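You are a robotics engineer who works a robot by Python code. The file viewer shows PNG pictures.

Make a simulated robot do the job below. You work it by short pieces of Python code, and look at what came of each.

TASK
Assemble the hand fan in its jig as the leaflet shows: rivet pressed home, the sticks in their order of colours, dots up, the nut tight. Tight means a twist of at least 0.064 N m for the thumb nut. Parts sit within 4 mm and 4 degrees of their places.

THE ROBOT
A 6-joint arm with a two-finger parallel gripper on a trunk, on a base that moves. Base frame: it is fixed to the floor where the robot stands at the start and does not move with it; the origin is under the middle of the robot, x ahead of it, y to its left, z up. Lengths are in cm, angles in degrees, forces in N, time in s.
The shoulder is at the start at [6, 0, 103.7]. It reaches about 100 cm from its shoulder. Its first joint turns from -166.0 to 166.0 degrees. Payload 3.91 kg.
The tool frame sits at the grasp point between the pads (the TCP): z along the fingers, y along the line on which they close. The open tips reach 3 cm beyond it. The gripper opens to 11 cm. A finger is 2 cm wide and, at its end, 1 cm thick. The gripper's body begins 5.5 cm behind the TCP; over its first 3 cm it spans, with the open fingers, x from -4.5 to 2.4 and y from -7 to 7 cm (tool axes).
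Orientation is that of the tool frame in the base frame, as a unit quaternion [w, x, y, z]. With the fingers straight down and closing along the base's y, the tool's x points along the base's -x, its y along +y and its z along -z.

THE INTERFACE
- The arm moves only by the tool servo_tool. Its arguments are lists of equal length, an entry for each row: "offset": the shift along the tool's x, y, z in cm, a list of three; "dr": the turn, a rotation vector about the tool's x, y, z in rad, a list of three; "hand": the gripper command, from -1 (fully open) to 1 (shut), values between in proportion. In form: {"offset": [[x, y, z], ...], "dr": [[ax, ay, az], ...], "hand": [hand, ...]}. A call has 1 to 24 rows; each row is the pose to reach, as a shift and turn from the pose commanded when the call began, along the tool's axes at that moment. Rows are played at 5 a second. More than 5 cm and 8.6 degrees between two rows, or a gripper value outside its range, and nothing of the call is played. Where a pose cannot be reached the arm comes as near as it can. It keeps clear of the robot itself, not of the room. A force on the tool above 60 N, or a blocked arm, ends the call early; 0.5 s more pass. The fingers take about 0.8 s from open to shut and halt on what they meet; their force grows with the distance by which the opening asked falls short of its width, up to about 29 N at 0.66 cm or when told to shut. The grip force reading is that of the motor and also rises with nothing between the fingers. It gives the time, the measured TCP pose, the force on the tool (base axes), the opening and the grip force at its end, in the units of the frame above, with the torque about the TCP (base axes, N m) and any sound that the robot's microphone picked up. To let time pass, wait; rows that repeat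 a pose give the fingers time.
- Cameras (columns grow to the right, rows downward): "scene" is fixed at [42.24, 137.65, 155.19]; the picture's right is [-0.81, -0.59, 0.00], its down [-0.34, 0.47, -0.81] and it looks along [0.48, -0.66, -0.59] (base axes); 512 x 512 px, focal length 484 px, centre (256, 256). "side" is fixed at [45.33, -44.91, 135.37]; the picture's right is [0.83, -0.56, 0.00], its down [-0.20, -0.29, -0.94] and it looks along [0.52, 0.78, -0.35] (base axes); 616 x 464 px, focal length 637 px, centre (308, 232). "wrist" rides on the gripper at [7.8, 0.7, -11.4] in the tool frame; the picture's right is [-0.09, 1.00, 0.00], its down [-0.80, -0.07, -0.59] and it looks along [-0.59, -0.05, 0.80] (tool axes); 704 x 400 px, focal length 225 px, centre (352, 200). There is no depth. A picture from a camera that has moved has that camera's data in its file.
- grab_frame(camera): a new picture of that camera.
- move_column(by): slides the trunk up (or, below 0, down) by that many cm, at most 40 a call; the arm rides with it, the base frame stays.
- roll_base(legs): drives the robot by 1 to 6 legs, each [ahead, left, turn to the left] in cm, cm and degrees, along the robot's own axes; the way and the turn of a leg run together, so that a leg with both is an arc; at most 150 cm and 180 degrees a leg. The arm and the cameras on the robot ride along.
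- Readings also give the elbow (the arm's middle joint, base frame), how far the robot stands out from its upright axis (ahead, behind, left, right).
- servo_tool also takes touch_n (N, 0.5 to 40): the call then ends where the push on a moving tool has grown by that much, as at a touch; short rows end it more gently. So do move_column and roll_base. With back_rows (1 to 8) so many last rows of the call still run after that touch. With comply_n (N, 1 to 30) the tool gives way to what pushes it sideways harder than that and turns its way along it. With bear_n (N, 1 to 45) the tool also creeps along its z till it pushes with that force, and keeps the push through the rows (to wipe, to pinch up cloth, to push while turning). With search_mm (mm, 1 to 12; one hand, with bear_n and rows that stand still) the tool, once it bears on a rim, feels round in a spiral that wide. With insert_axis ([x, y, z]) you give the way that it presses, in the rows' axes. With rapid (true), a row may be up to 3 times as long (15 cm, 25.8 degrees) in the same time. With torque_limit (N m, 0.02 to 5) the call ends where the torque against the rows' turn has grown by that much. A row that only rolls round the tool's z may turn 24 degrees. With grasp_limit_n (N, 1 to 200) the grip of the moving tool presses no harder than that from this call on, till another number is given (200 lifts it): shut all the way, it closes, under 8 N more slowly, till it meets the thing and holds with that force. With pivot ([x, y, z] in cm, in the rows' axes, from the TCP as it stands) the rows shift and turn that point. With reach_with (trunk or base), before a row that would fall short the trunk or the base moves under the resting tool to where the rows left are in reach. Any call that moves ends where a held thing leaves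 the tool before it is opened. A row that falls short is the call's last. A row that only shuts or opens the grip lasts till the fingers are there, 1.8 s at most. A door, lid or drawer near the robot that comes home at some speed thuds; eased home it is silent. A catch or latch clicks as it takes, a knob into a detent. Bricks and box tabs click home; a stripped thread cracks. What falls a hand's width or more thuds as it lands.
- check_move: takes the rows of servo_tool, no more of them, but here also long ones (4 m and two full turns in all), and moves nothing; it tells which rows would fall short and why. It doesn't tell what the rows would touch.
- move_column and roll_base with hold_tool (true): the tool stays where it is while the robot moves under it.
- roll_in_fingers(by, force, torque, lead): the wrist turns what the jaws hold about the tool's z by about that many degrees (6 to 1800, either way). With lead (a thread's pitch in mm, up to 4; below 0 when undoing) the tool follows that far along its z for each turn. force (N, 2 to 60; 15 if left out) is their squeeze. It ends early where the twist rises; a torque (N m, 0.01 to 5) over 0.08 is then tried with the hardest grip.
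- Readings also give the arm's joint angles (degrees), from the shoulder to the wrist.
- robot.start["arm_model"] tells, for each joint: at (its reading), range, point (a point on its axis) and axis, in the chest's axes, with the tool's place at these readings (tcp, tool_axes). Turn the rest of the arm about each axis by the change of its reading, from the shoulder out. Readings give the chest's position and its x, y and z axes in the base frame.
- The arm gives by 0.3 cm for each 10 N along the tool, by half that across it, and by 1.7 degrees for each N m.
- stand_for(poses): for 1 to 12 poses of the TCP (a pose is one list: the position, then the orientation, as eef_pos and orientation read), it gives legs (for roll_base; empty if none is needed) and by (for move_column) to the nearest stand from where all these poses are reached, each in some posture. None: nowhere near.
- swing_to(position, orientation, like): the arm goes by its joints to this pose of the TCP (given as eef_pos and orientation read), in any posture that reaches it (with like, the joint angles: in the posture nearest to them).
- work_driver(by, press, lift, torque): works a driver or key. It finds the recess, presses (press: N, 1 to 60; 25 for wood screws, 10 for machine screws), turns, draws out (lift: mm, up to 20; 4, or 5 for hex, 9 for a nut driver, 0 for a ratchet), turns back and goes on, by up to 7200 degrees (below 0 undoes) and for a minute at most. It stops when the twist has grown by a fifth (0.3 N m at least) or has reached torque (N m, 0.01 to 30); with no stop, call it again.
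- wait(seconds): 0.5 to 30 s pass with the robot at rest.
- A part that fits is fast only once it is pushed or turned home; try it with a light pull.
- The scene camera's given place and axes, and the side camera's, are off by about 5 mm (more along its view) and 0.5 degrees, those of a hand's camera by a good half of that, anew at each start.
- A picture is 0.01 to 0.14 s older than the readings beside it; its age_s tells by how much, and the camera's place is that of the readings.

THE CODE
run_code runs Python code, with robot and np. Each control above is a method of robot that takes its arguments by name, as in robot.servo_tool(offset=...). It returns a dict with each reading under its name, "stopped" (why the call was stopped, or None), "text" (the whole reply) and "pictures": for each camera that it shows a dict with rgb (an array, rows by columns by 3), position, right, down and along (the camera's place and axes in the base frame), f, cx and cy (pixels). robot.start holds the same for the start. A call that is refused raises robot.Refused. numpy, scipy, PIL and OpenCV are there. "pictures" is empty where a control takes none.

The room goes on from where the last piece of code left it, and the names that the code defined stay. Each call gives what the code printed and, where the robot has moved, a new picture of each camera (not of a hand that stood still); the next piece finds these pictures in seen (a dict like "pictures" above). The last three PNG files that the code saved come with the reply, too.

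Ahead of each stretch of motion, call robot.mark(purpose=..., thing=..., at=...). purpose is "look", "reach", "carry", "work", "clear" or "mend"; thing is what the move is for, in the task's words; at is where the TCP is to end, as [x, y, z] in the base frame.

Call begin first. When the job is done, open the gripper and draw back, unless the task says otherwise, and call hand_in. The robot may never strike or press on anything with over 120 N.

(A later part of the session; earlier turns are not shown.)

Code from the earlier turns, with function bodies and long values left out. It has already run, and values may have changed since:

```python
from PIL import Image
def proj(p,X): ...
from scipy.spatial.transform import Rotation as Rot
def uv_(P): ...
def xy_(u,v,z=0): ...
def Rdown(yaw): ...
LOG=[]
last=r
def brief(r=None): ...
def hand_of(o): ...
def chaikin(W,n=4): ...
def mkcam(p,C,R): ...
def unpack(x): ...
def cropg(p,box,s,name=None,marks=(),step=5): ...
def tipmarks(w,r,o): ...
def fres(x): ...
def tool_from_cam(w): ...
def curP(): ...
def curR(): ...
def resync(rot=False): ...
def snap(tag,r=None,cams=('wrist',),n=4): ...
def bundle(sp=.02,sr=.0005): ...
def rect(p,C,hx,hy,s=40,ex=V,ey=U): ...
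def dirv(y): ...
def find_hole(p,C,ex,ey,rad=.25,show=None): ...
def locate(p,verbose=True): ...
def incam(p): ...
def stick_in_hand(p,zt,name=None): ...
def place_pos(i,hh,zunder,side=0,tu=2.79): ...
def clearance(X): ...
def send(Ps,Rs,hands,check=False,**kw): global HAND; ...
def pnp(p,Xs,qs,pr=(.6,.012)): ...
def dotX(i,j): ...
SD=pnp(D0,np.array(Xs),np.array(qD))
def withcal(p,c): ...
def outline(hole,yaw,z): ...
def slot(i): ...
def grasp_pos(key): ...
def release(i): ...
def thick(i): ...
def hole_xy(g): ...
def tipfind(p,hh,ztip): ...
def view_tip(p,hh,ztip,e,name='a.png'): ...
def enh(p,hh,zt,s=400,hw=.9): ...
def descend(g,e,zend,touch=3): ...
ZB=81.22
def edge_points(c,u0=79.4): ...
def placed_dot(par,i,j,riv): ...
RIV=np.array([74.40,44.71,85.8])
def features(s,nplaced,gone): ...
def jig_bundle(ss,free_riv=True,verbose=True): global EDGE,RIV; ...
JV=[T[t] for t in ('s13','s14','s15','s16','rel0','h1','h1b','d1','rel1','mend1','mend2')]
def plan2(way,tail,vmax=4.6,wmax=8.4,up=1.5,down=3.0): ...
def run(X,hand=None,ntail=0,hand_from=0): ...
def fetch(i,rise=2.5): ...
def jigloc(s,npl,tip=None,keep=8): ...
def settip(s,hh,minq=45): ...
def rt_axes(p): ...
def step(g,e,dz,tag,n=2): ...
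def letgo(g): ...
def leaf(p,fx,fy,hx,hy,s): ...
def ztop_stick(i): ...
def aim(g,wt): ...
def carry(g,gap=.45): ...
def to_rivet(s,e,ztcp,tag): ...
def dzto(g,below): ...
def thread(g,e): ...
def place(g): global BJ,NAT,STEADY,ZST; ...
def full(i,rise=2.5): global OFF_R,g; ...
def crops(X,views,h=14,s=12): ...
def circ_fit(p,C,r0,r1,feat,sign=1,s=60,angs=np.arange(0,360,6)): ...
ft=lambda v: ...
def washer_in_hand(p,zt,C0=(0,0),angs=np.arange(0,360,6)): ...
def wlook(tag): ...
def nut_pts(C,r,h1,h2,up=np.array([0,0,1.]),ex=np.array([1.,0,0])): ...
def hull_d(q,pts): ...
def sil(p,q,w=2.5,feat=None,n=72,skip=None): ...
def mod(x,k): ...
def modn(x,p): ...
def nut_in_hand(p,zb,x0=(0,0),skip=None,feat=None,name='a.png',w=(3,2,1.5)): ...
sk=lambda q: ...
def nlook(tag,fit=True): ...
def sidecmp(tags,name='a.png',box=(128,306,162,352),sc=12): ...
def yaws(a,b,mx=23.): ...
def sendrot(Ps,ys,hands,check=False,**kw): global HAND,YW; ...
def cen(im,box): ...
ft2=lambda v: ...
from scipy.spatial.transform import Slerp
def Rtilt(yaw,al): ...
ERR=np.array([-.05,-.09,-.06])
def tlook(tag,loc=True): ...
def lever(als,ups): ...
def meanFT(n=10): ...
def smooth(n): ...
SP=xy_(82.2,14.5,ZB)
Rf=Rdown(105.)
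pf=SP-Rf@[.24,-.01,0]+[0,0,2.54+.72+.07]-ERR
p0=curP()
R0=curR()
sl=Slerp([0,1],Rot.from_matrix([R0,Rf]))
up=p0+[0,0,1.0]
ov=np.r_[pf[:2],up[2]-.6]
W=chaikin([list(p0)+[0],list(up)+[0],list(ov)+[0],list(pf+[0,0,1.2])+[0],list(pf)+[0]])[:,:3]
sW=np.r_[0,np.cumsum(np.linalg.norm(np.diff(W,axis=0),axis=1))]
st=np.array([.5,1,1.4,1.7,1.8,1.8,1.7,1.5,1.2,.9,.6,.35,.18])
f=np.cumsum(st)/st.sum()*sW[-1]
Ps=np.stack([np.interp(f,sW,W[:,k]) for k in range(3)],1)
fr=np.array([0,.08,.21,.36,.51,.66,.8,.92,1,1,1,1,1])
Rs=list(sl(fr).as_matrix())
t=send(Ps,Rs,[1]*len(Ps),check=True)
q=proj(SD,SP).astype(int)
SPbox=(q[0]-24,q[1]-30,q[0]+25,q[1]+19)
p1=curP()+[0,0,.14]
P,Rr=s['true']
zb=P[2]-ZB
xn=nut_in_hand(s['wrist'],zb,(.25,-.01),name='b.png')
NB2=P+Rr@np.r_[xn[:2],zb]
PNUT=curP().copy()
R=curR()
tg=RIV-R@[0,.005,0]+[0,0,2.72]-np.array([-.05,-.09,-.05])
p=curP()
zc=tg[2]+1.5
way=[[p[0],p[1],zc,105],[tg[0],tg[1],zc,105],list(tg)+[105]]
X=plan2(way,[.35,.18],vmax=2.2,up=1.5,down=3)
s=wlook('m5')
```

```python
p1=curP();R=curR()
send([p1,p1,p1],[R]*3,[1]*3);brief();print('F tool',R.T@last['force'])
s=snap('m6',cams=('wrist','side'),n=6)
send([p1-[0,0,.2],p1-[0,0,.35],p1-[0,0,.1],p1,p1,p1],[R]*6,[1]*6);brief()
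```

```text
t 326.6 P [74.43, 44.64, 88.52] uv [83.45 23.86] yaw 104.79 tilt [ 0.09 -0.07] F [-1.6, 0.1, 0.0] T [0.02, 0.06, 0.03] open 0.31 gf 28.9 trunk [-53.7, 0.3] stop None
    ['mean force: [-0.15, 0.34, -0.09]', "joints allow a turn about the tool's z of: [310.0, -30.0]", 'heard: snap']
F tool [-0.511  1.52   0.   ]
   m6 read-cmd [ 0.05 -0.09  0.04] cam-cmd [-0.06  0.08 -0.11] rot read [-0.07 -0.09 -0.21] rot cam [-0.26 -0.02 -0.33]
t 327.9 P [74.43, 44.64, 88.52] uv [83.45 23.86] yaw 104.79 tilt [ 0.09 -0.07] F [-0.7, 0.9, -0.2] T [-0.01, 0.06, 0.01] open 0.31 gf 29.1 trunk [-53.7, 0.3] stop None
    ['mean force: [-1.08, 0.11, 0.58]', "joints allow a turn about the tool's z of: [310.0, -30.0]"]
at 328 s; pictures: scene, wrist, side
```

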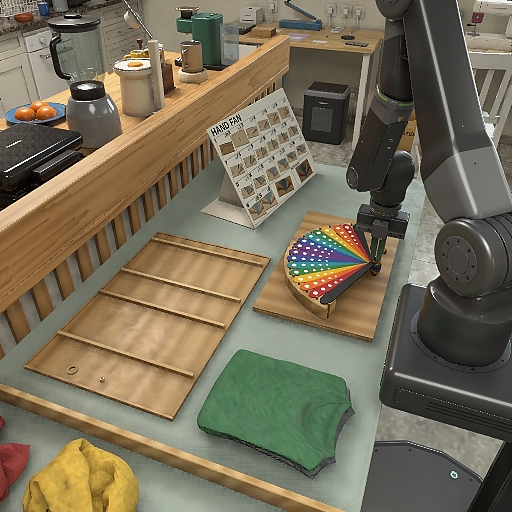

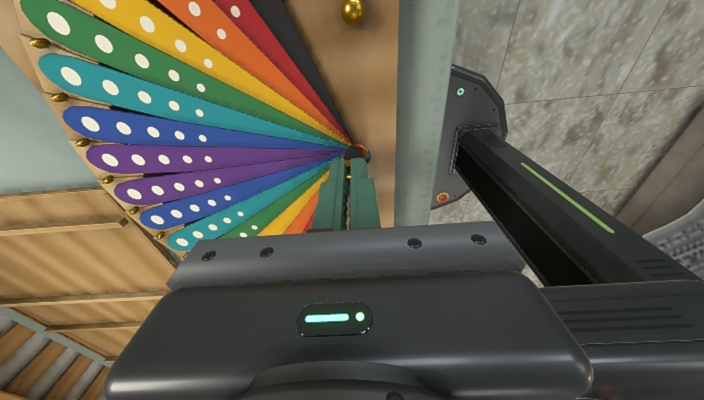

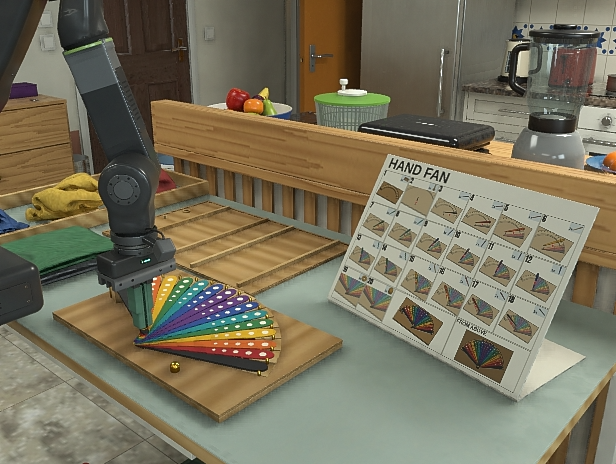

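```python
AX105=curP().copy();print(AX105)
robot.mark(purpose='clear',thing='rivet',at=(curP()+[0,0,1.5]).tolist())
send([curP()],[curR()],[hand_of(2.4)]);brief();assert 'heard' not in last['text']
s=wlook('m7');im0=np.array(Image.open('a.png'));sm7=s
R=curR();p=curP();tg=PNUT-[0,0,.08]+R@[.02,0,0];zc=p[2]+1.4
robot.mark(purpose='reach',thing='thumb nut',at=tg.tolist())
way=[[p[0],p[1],zc,105],[tg[0],tg[1],zc,105],[tg[0],tg[1],tg[2]+2,105],list(tg)+[105]]
X=plan2(way,[.6,.35,.18],vmax=2.0,up=1.5,down=3)
for x in X: print(uv_(x[:3]-[0,0,3.17]).round(1),end=' ')
run(X,hand=hand_of(2.8),hand_from=2);brief()
s=snap('sd2',cams=('wrist','side'),n=10);jigloc(s,16);P,Rr=s['true'];zb=P[2]-ZB;JV.pop();ssd2=s
xn=nut_in_hand(s['wrist'],zb,(0,-.01),name='b.png');print(uv_(P+Rr@np.r_[xn[:2],zb]))
Image.fromarray(im0).save('a.png')
```

```text
[74.378 44.733 88.477]
t 328.7 P [74.23, 44.72, 88.56] uv [83.28 23.98] yaw 104.79 tilt [ 0.09 -0.07] F [0.4, 0.1, -0.2] T [0.01, -0.01, 0.0] open 2.37 gf 0.1 trunk [-53.7, 0.3] stop None
    ['mean force: [-0.32, 0.23, -0.8]', "joints allow a turn about the tool's z of: [310.0, -30.0]"]
   m7 read-cmd [-0.15 -0.01  0.08] cam-cmd [-0.08  0.07 -0.01] rot read [-0.07 -0.09 -0.21] rot cam [-0.1   0.09 -0.37]
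   jig m7 n 0 11 41 true-cmd [-0.01 -0.07 -0.14] rot [-0.42  0.05 -0.38] rivet in tool [-0.012  0.039  2.628]
   e [-0.012  0.034] tip below top -0.09
[83.4 23.9 85.8] [83.3 22.9 86.5] [83.1 21.1 86.7] [82.8 19.3 86.7] [82.6 17.6 86.6] [82.4 15.8 86.3] [82.3 14.8 85. ] [82.3 14.8 83.6] [82.3 14.8 82.6] [82.3 14.8 82. ] [82.3 14.8 81.7] [82.3 14.8 81.5] t 331.5 P [75.55, 35.61, 84.78] uv [82.19 14.84] yaw 104.79 tilt [ 0. -0.] F [0.2, 0.2, 0.1] T [0.02, 0.0, -0.01] open 2.79 gf 0.1 trunk [-53.7, 0.3] stop None
    ["joints allow a turn about the tool's z of: [320.0, -20.0]"]
   sd2 read-cmd [-0.08  0.03  0.11] cam-cmd [ 0.03  0.13 -0.12] rot read [ 0.    0.   -0.21] rot cam [-0.14  0.04 -0.36]
   jig sd2 n 0 7 32 true-cmd [-0.04 -0.08 -0.07] rot [-0.28  0.12 -0.31] rivet in tool [-9.155 -1.087 -1.147]
   nut in hand [ 0.008 -0.013  0.691] zb 3.3807185898588017 res 0.55 72
[82.206 14.709 81.22 ]
at 332 s; pictures: scene, wrist, side, b.png, a.png
```

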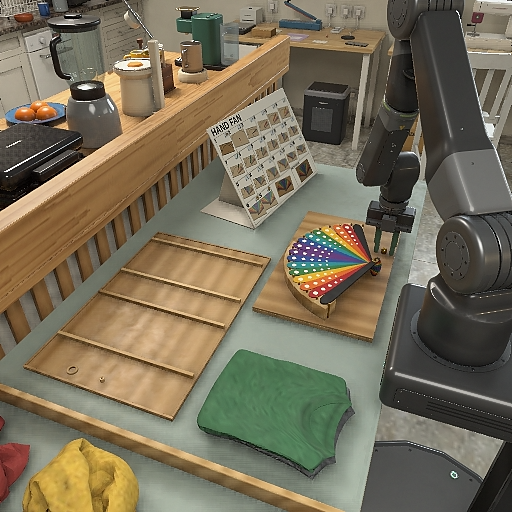

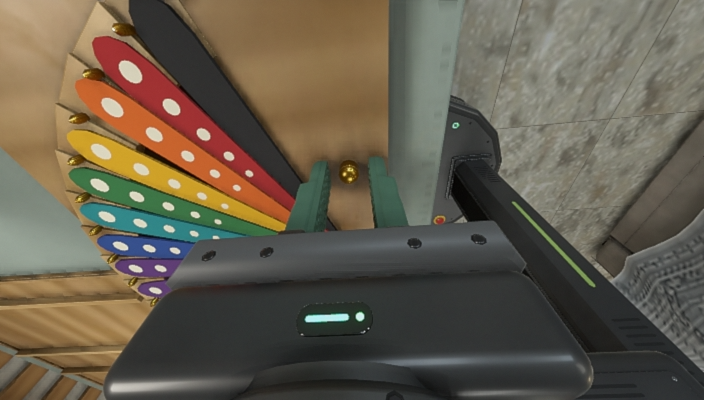

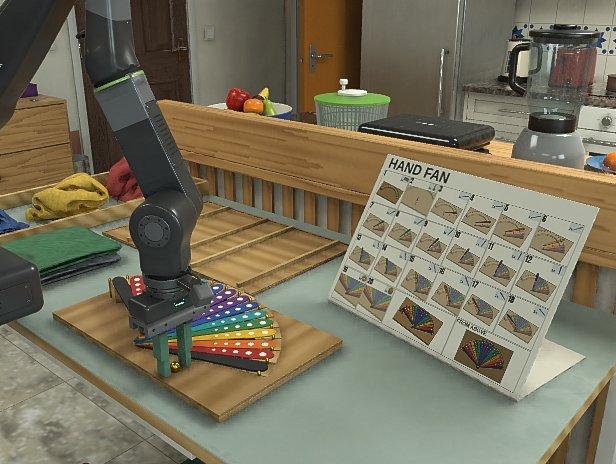

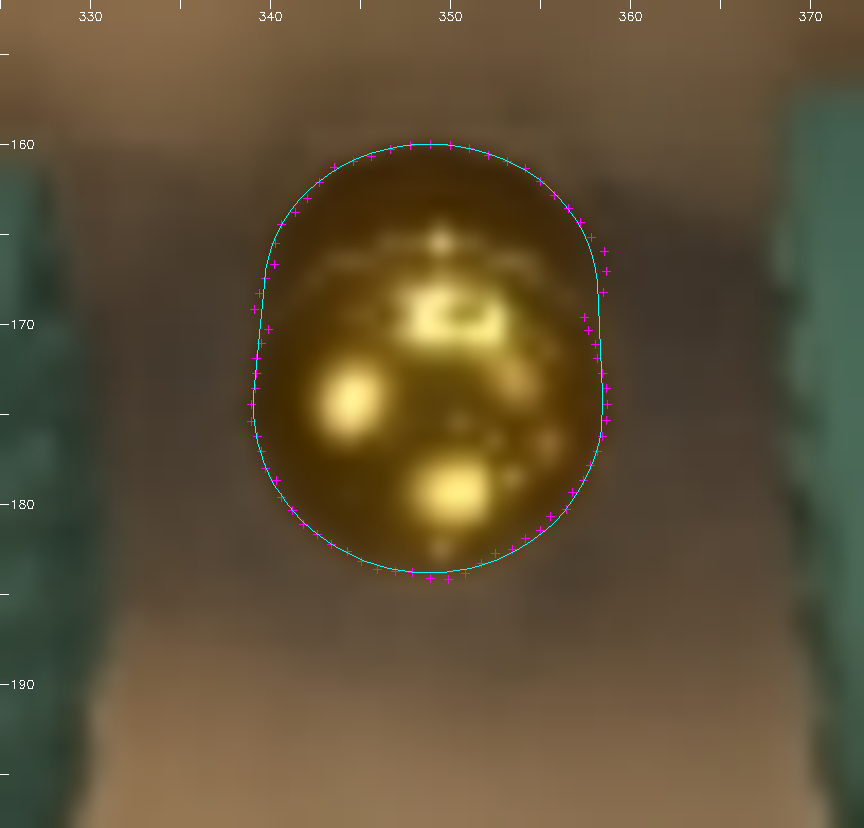

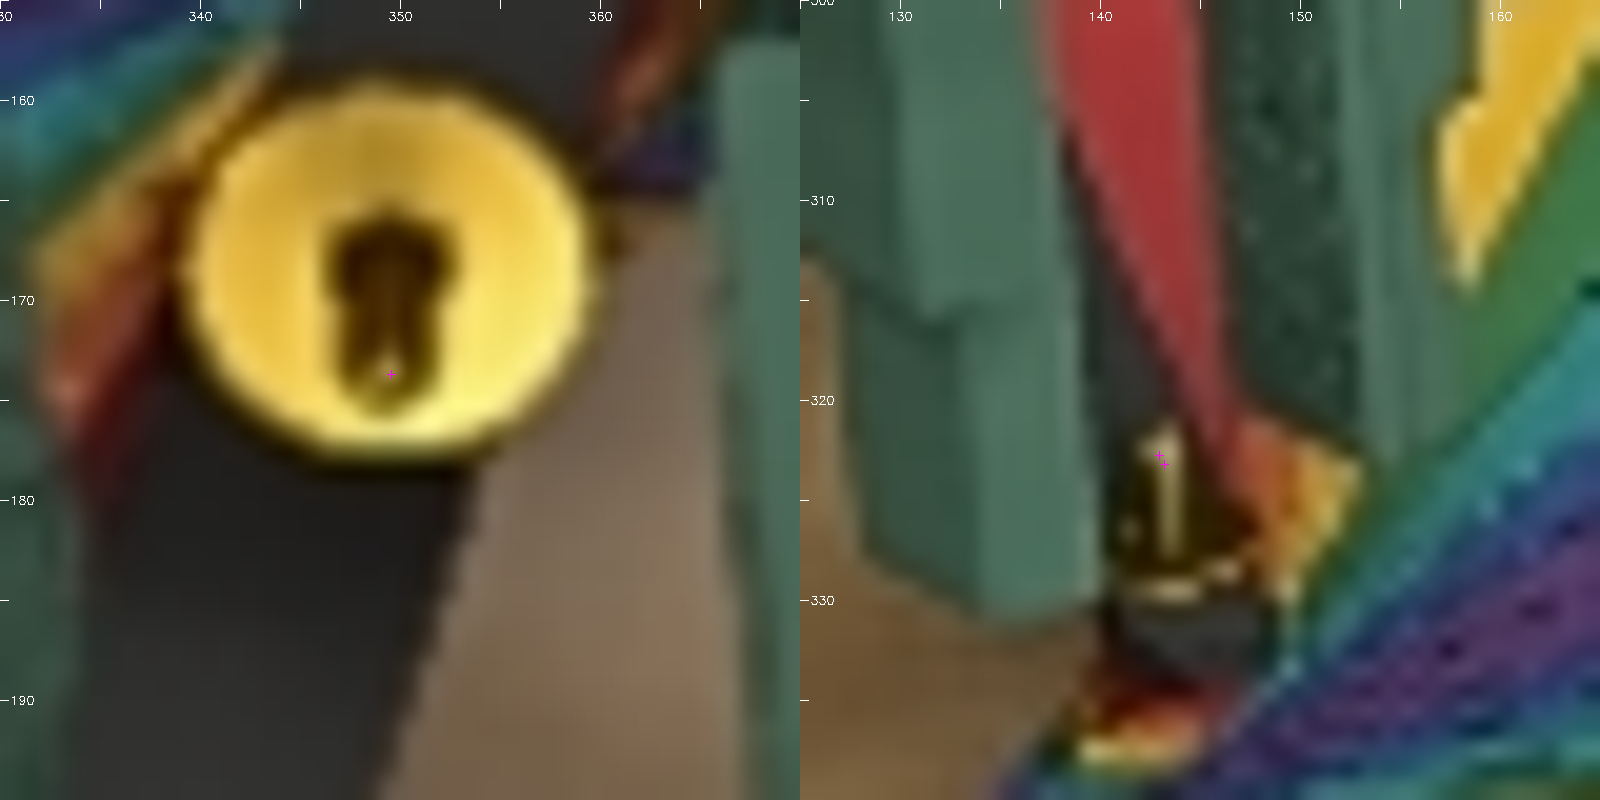

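```python
send([curP()],[curR()],[1],grasp_limit_n=7.5);brief()
s=snap('sd3',cams=('wrist','side'),n=10);zb=3.38
xn=nut_in_hand(s['wrist'],zb,(0,-.01),skip=sk,name='b.png');hn=xn[:2].copy()
sm7['f']['tip']=np.array([349.35,173.75]);T={d['tag']:d for d in LOG}
JV_old=list(JV);JV[:]=[T['m5'],sm7];jig_bundle(JV,free_riv=False)
R=curR();p=curP();tg=AX105-R@np.r_[hn+[0,.01],0];tg[2]=RIV[2]+zb+.3+.1;zc=tg[2]+.9
robot.mark(purpose='carry',thing='thumb nut',at=(tg-[0,0,.4]).tolist())
way=[[p[0],p[1],zc,105],[tg[0],tg[1],zc,105],list(tg)+[105]]
X=plan2(way,[.3,.15],vmax=1.8,up=1.5,down=4)
for x in X: print(uv_(x[:3]-[0,0,zb+.1]).round(1),end=' ')
run(X);brief()
s=nlook('nk0')
```

```text
t 333.1 P [75.55, 35.64, 84.79] uv [82.2  14.87] yaw 104.86 tilt [-0.09  0.07] F [0.2, -0.1, -0.4] T [-0.01, -0.02, 0.0] open 1.44 gf 8.4 trunk [-53.7, 0.3] stop None
    ['mean force: [-0.06, 0.07, 0.06]', "joints allow a turn about the tool's z of: [320.0, -20.0]"]
   sd3 read-cmd [-0.08  0.06  0.12] cam-cmd [ 0.03  0.15 -0.11] rot read [ 0.07  0.09 -0.14] rot cam [-0.2   0.   -0.35]
   nut in hand [-0.015 -0.001  0.686] zb 3.38 res 0.69 32
   m5 n 0 12 41 true-cmd [-0.05 -0.06 -0.17] rot [-0.42  0.01 -0.4 ] rivet in tool [0.008 0.005 2.596] tip res None
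   m7 n 0 11 41 true-cmd [-0.01 -0.08 -0.14] rot [-0.24  0.14 -0.3 ] rivet in tool [-0.014  0.041  2.633] tip res [ 0.25 -0.07]
   RIV [74.323 44.641 85.707] EDGE [79.33   0.004] med 0.18
[82.3 14.8 81.7] [82.3 14.8 83. ] [82.3 15.  84.7] [82.4 15.9 86.2] [82.6 17.5 86.8] [82.8 19.2 86.9] [83.  21.  86.9] [83.2 22.3 86.8] [83.4 23.3 86.7] [83.4 23.9 86.4] [83.4 23.9 86.2] [83.4 23.9 86. ] t 335.8 P [74.2, 44.81, 89.72] uv [83.27 24.08] yaw 104.79 tilt [-0.14 -0.18] F [0.5, 1.3, -0.3] T [0.01, -0.03, -0.01] open 1.44 gf 8.0 trunk [-53.7, 0.3] stop None
    ["joints allow a turn about the tool's z of: [310.0, -30.0]"]
   nk0 read-cmd [-0.19  0.09  0.23] cam-cmd [-0.12  0.24  0.07] rot read [-0.18  0.14 -0.21] rot cam [-0.12  0.04 -0.35]
   jig nk0 n 0 13 43 true-cmd [-0.14 -0.   -0.06] rot [-0.25  0.14 -0.32] rivet in tool [ 0.078 -0.068  3.719]
   e [ 0.092 -0.067] tip below nut base 0.34
at 336 s; pictures: scene, wrist, side, b.png, a.png
```

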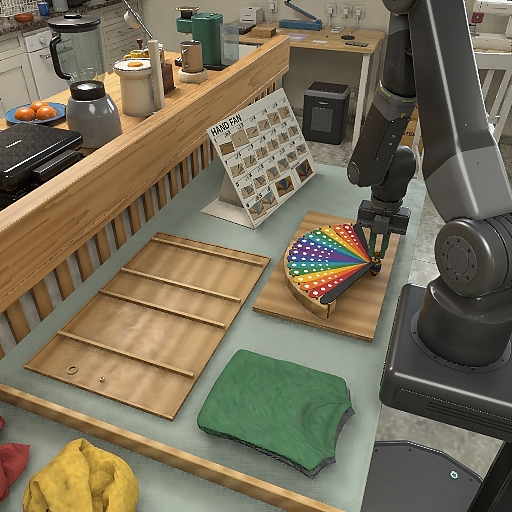

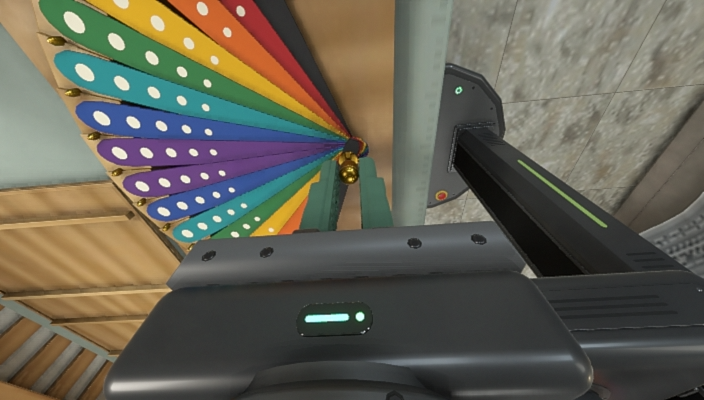

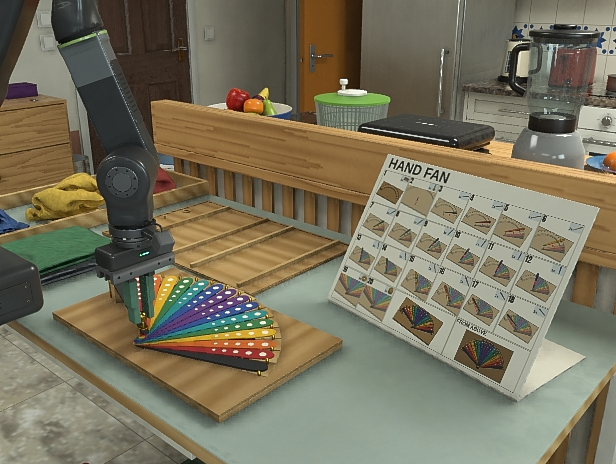

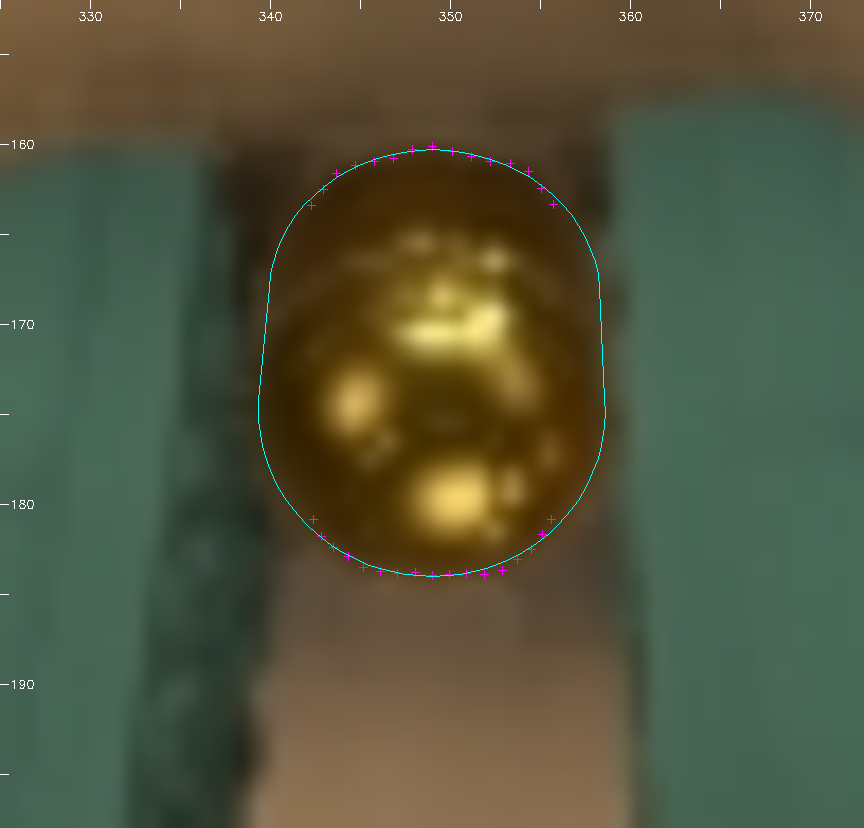

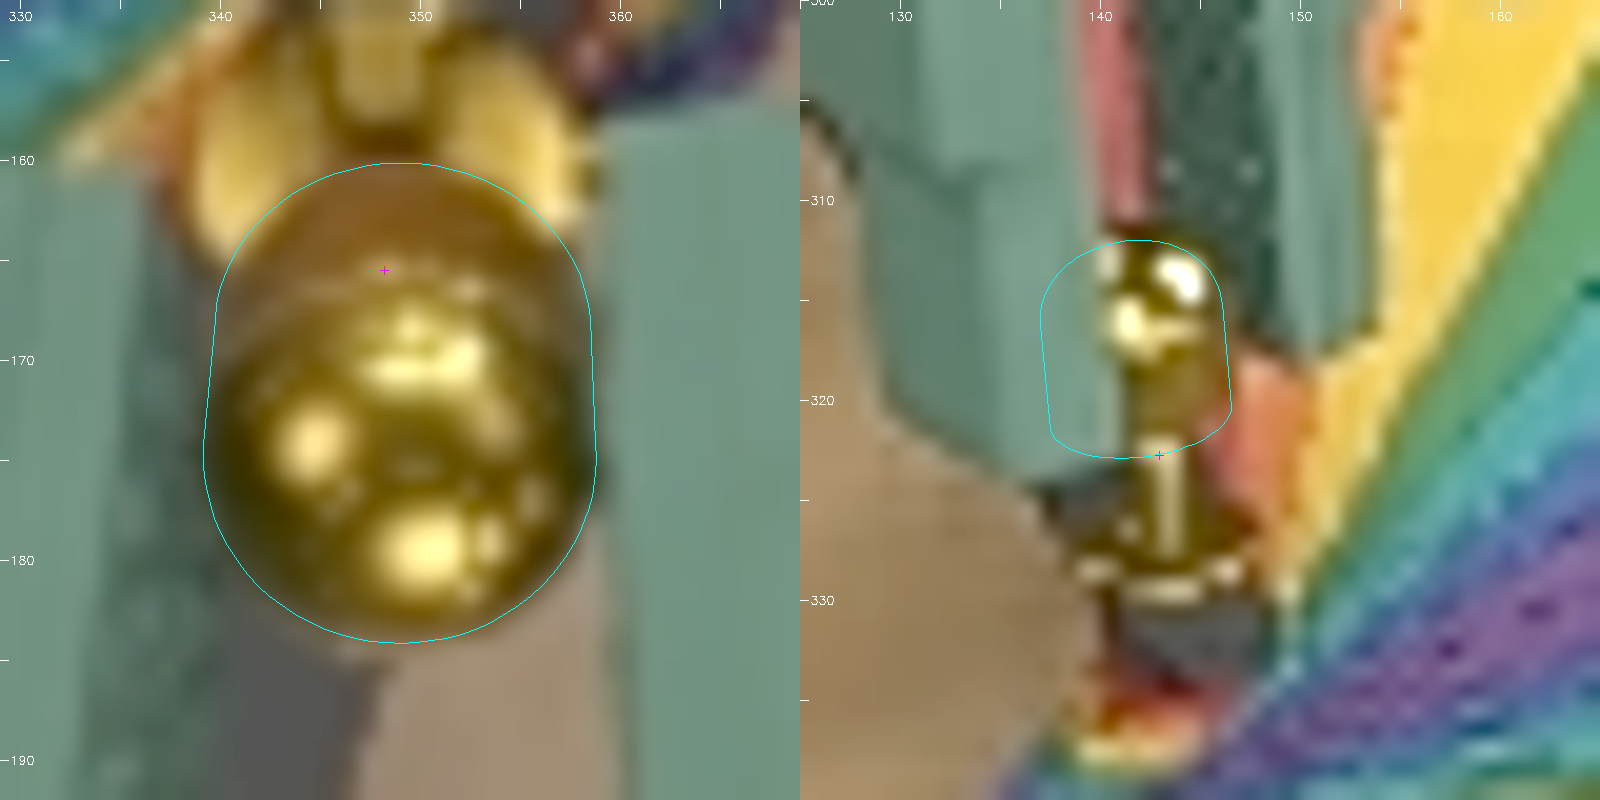

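```python
p0=curP();R=curR();cc=R@[.015,-.01,0]
send([p0+cc-[0,0,d] for d in (.1,.2,.28,.3)],[R]*4,[1]*4);brief()
s=nlook('nk1')
```

```text
t 336.7 P [74.24, 44.65, 89.34] uv [83.27 23.91] yaw 104.86 tilt [ 0.09 -0.07] F [0.7, -0.1, 0.5] T [0.01, -0.03, 0.02] open 1.44 gf 8.0 trunk [-53.7, 0.3] stop None
    ["joints allow a turn about the tool's z of: [310.0, -30.0]"]
   nk1 read-cmd [-0.16 -0.06  0.15] cam-cmd [-0.07 -0.01  0.03] rot read [-0.07 -0.09 -0.14] rot cam [-0.12 -0.01 -0.33]
   jig nk1 n 0 13 42 true-cmd [-0.06 -0.1  -0.08] rot [-0.21  0.07 -0.3 ] rivet in tool [-0.047  0.005  3.397]
   e [-0.032  0.006] tip below nut base 0.02
at 337 s; pictures: scene, wrist, side, a.png
```

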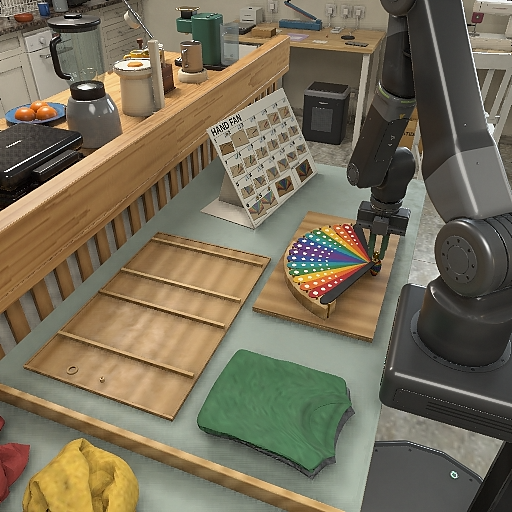

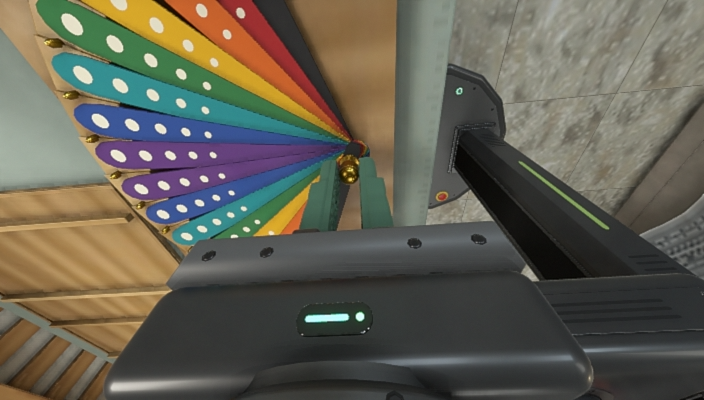

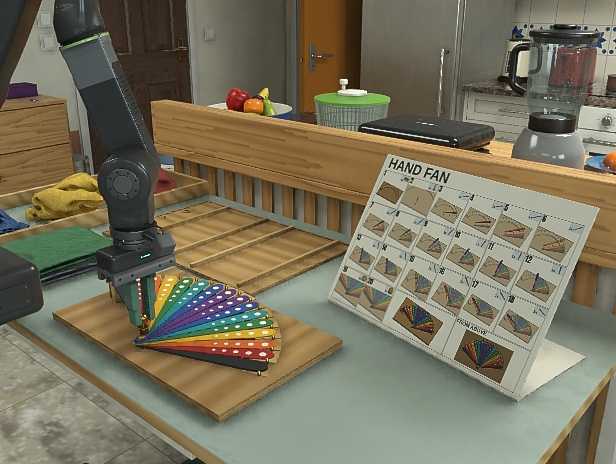

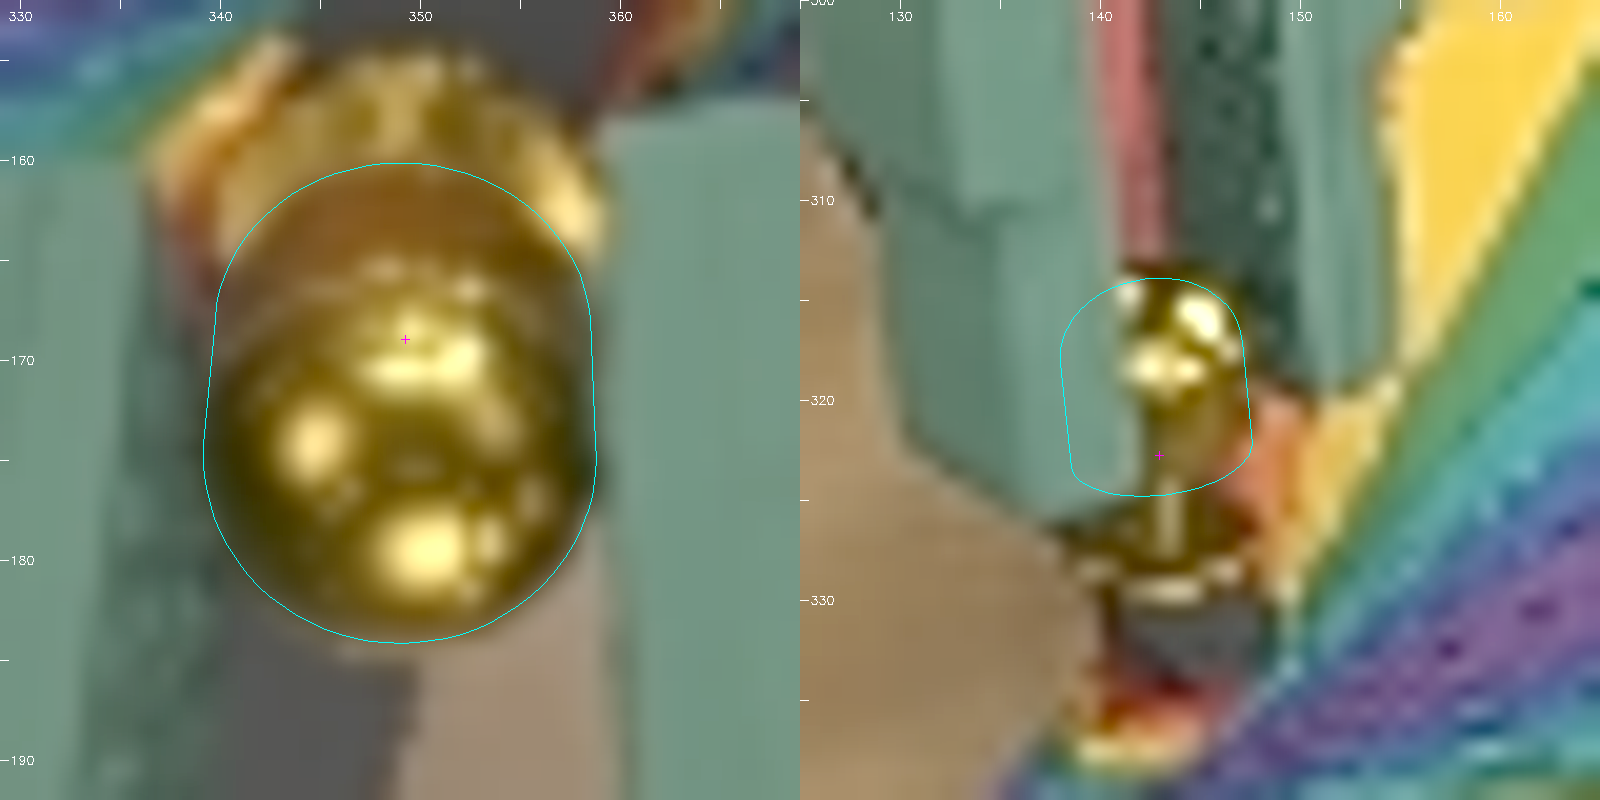

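```python
zb=3.29;hn=np.array([.035,0.])
p0=curP();R=curR();cc=R@[-.07,0,0]
send([p0+cc-[0,0,d] for d in (.03,.1,.16,.16)],[R]*4,[1]*4);brief()
s=nlook('nk2')
```

```text
t 337.7 P [74.36, 44.75, 89.21] uv [83.41 23.98] yaw 104.86 tilt [ 0.02 -0.16] F [0.2, 0.3, 0.0] T [0.0, -0.03, 0.0] open 1.44 gf 8.2 trunk [-53.7, 0.3] stop None
    ["joints allow a turn about the tool's z of: [310.0, -30.0]"]
   nk2 read-cmd [-0.03 -0.03  0.18] cam-cmd [ 0.16  0.08 -0.06] rot read [-0.16 -0.02 -0.14] rot cam [-0.24  0.01 -0.34]
   jig nk2 n 0 14 42 true-cmd [ 0.01 -0.05 -0.06] rot [-0.23  0.11 -0.31] rivet in tool [0.048 0.08  3.258]
   e [0.013 0.08 ] tip below nut base -0.03
at 338 s; pictures: scene, wrist, side, a.png
```

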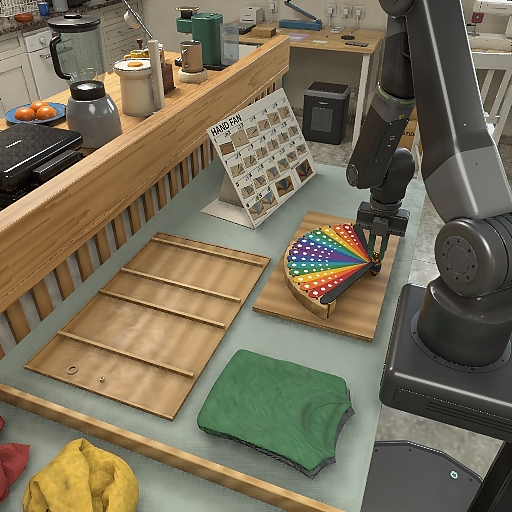

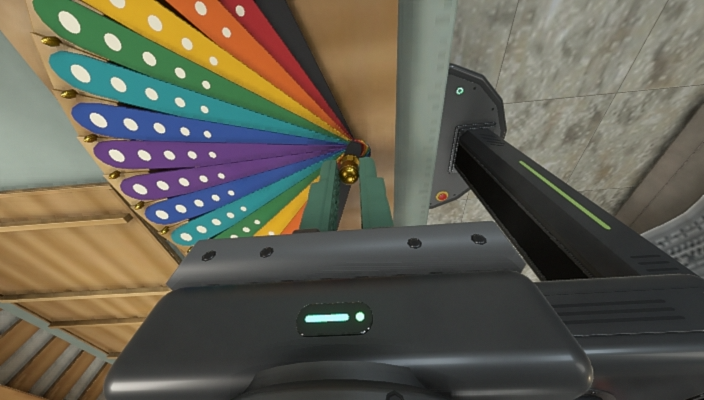

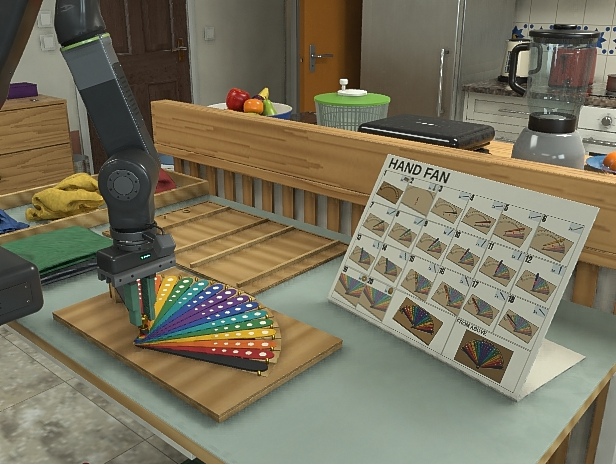

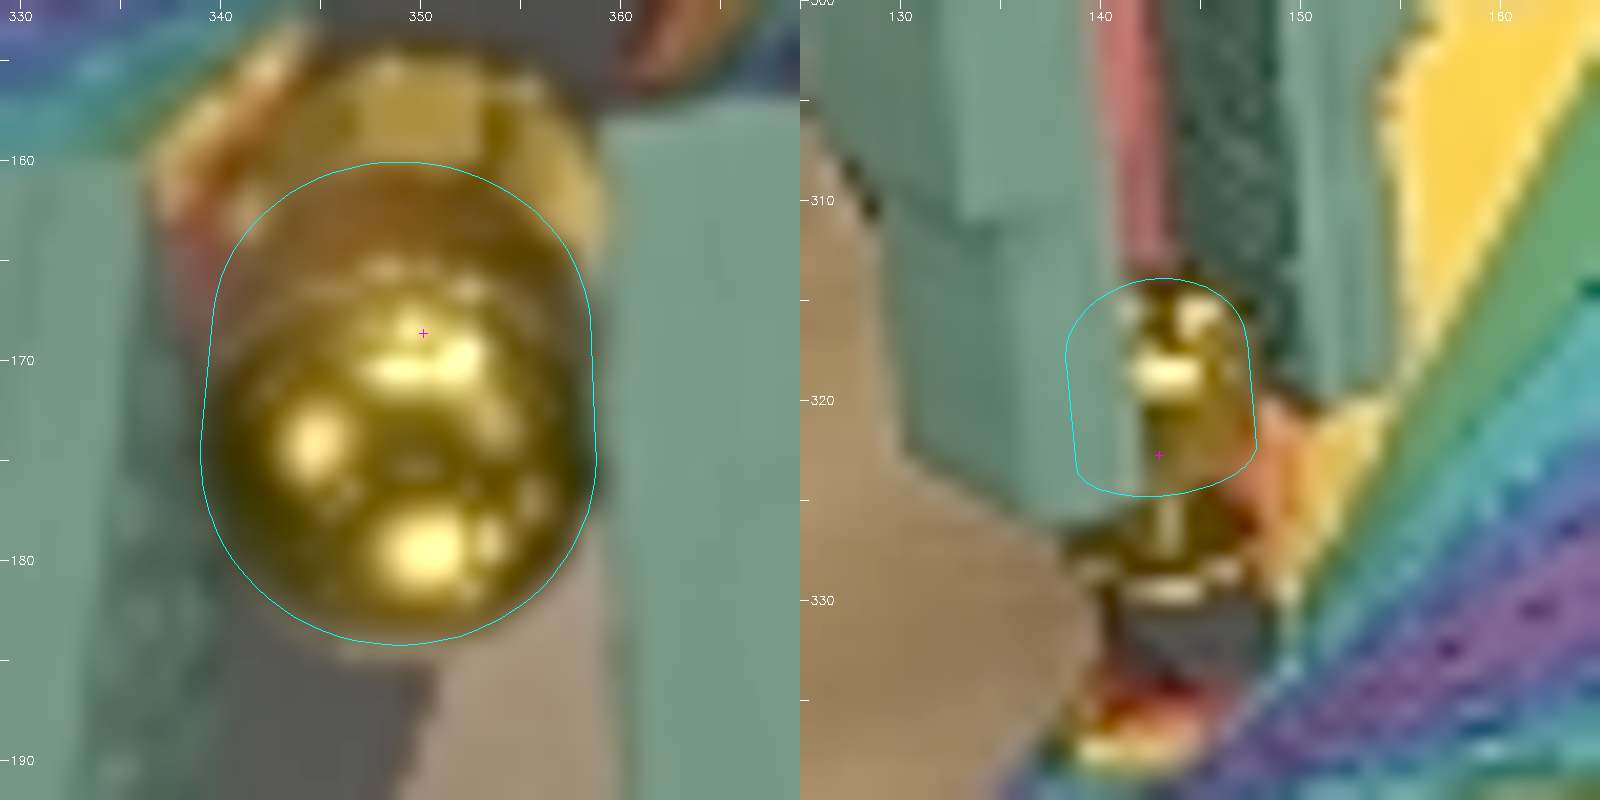

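```python
p0=curP();R=curR();cc=R@[0,.04,0]
send([p0+cc-[0,0,d] for d in (.02,.05)],[R]*2,[1]*2);brief()
s=nlook('nk3')
```

```text
t 338.3 P [74.21, 44.78, 89.19] uv [83.27 24.05] yaw 104.95 tilt [-0.07 -0.09] F [0.3, 0.3, -0.4] T [-0.01, 0.0, -0.02] open 1.44 gf 8.2 trunk [-53.7, 0.3] stop None
    ["joints allow a turn about the tool's z of: [310.0, -30.0]", 'heard: pop']
   nk3 read-cmd [-0.14  0.01  0.21] cam-cmd [0.02 0.11 0.06] rot read [-0.09  0.07 -0.05] rot cam [-0.14 -0.   -0.32]
   jig nk3 n 0 13 42 true-cmd [ 0.02 -0.02 -0.07] rot [-0.22  0.08 -0.31] rivet in tool [0.081 0.067 3.198]
   e [0.046 0.067] tip below nut base -0.09
at 338 s; pictures: scene, wrist, side, a.png
```

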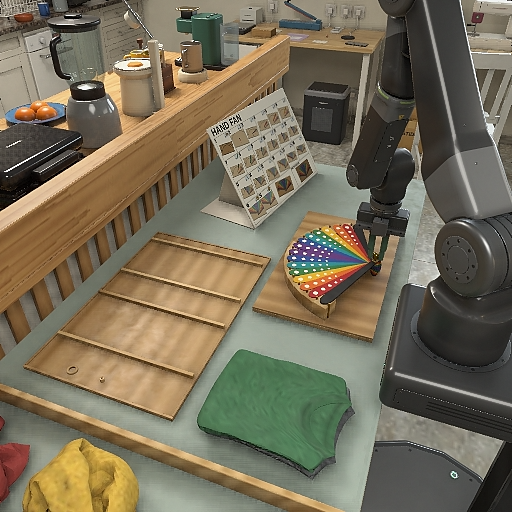

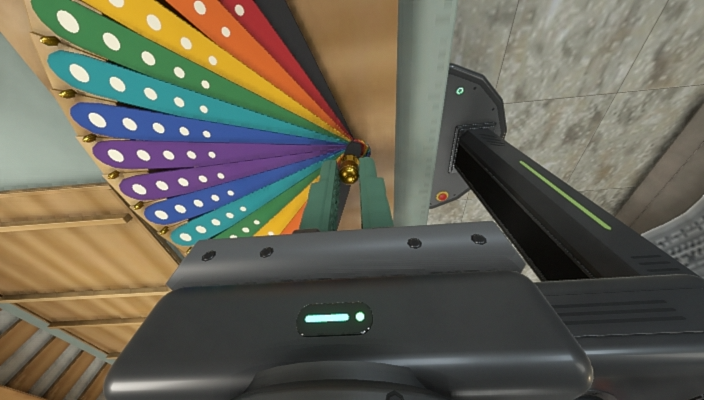

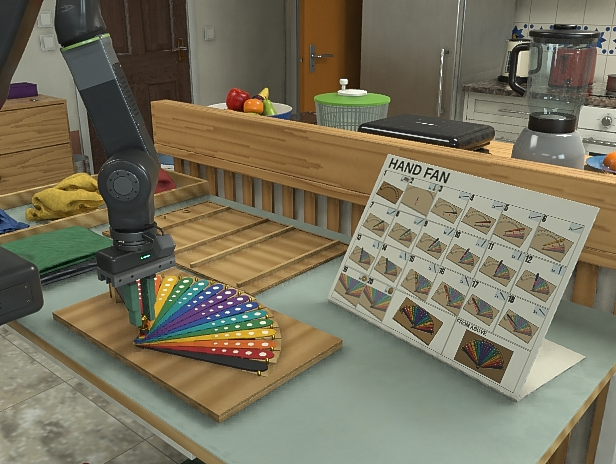

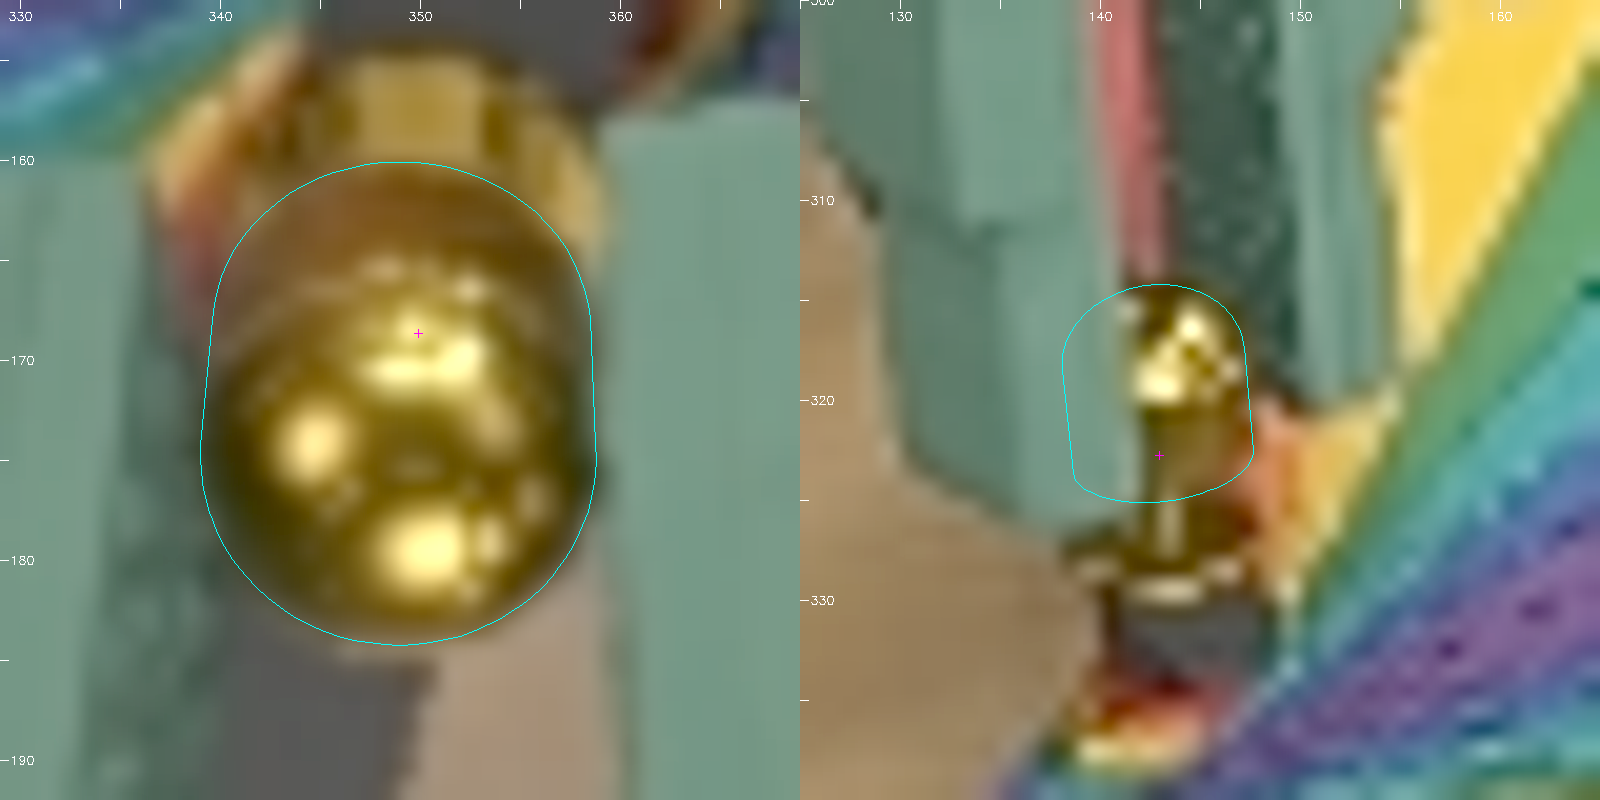

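```python
p0=curP();R=curR();rt=s['riv_tool']
robot.mark(purpose='mend',thing='rivet',at=(p0+R@[rt[0],-1.1,0]).tolist())
send([p0+[0,0,.15],p0+[0,0,.3],p0+[0,0,.3]],[R]*3,[1]*3,grasp_limit_n=200);brief()
s=snap('nk4',cams=('wrist','side'),n=8);sidecmp(['nk1','nk3','nk4'],box=(132,306,154,352),sc=14)
```

```text
t 339.2 P [74.18, 44.78, 89.4] uv [83.24 24.05] yaw 104.95 tilt [-0.09  0.07] F [-0.3, -0.9, -0.6] T [-0.01, 0.01, 0.01] open 1.4 gf 26.1 trunk [-53.7, 0.3] stop None
    ["joints allow a turn about the tool's z of: [310.0, -30.0]"]
   nk4 read-cmd [-0.17  0.01  0.12] cam-cmd [0.04 0.14 0.03] rot read [ 0.07  0.09 -0.05] rot cam [-0.09  0.18 -0.38]
at 339 s; pictures: scene, wrist, side, a.png
```

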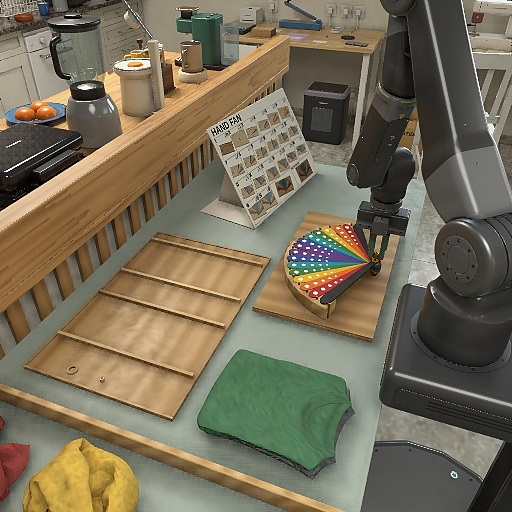

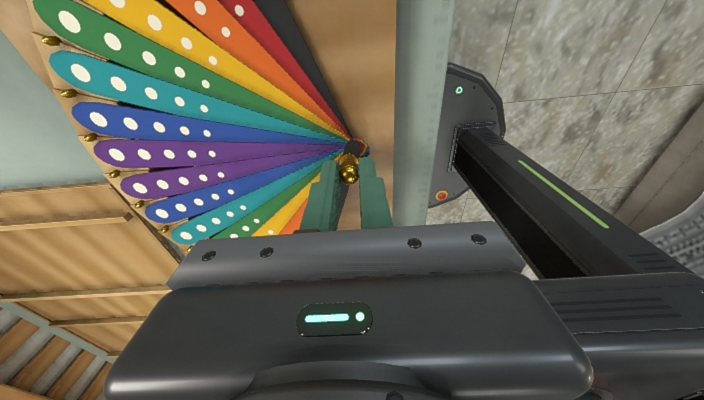

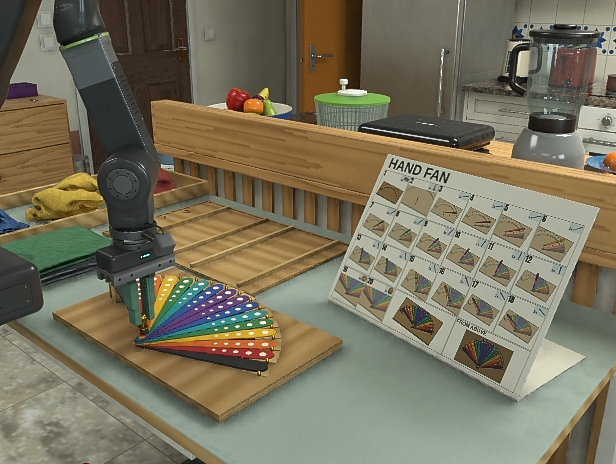

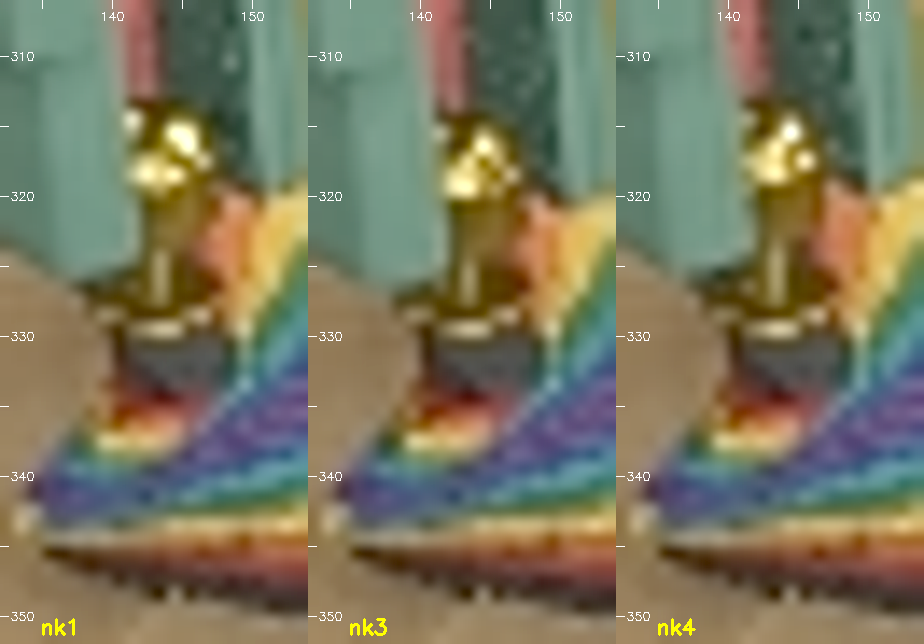

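```python
p0=curP();R=curR();p1=p0+R@[.05,-1.08,0]
send([p0+[0,0,.2],(p0+p1)/2+[0,0,.25],p1+[0,0,.15],p1-[0,0,.1],p1-[0,0,.35],p1-[0,0,.6],p1-[0,0,.6],p1-[0,0,.6]],[R]*8,[1]*8);brief()
s=nlook('nk5')
```

```text
t 340.9 P [75.16, 45.07, 89.15] uv [84.26 24.08] yaw 104.95 tilt [-0.32 -0.04] F [0.0, -0.5, 11.5] T [-0.02, 0.13, -0.02] open 1.4 gf 26.3 trunk [-53.7, 0.3] stop None
    ['mean force: [0.15, 0.11, 11.6]', "joints allow a turn about the tool's z of: [310.0, -30.0]", 'heard: snap']
   nk5 read-cmd [-0.24  0.07  0.47] cam-cmd [-0.05 -0.02  0.35] rot read [-0.04  0.32 -0.05] rot cam [-0.21  0.34 -0.38]
   jig nk5 n 0 19 41 true-cmd [-0.04 -0.01  0.24] rot [-0.24  0.34 -0.36] rivet in tool [0.06  1.071 3.214]
   e [0.025 1.071] tip below nut base -0.08
at 341 s; pictures: scene, wrist, side, a.png
```

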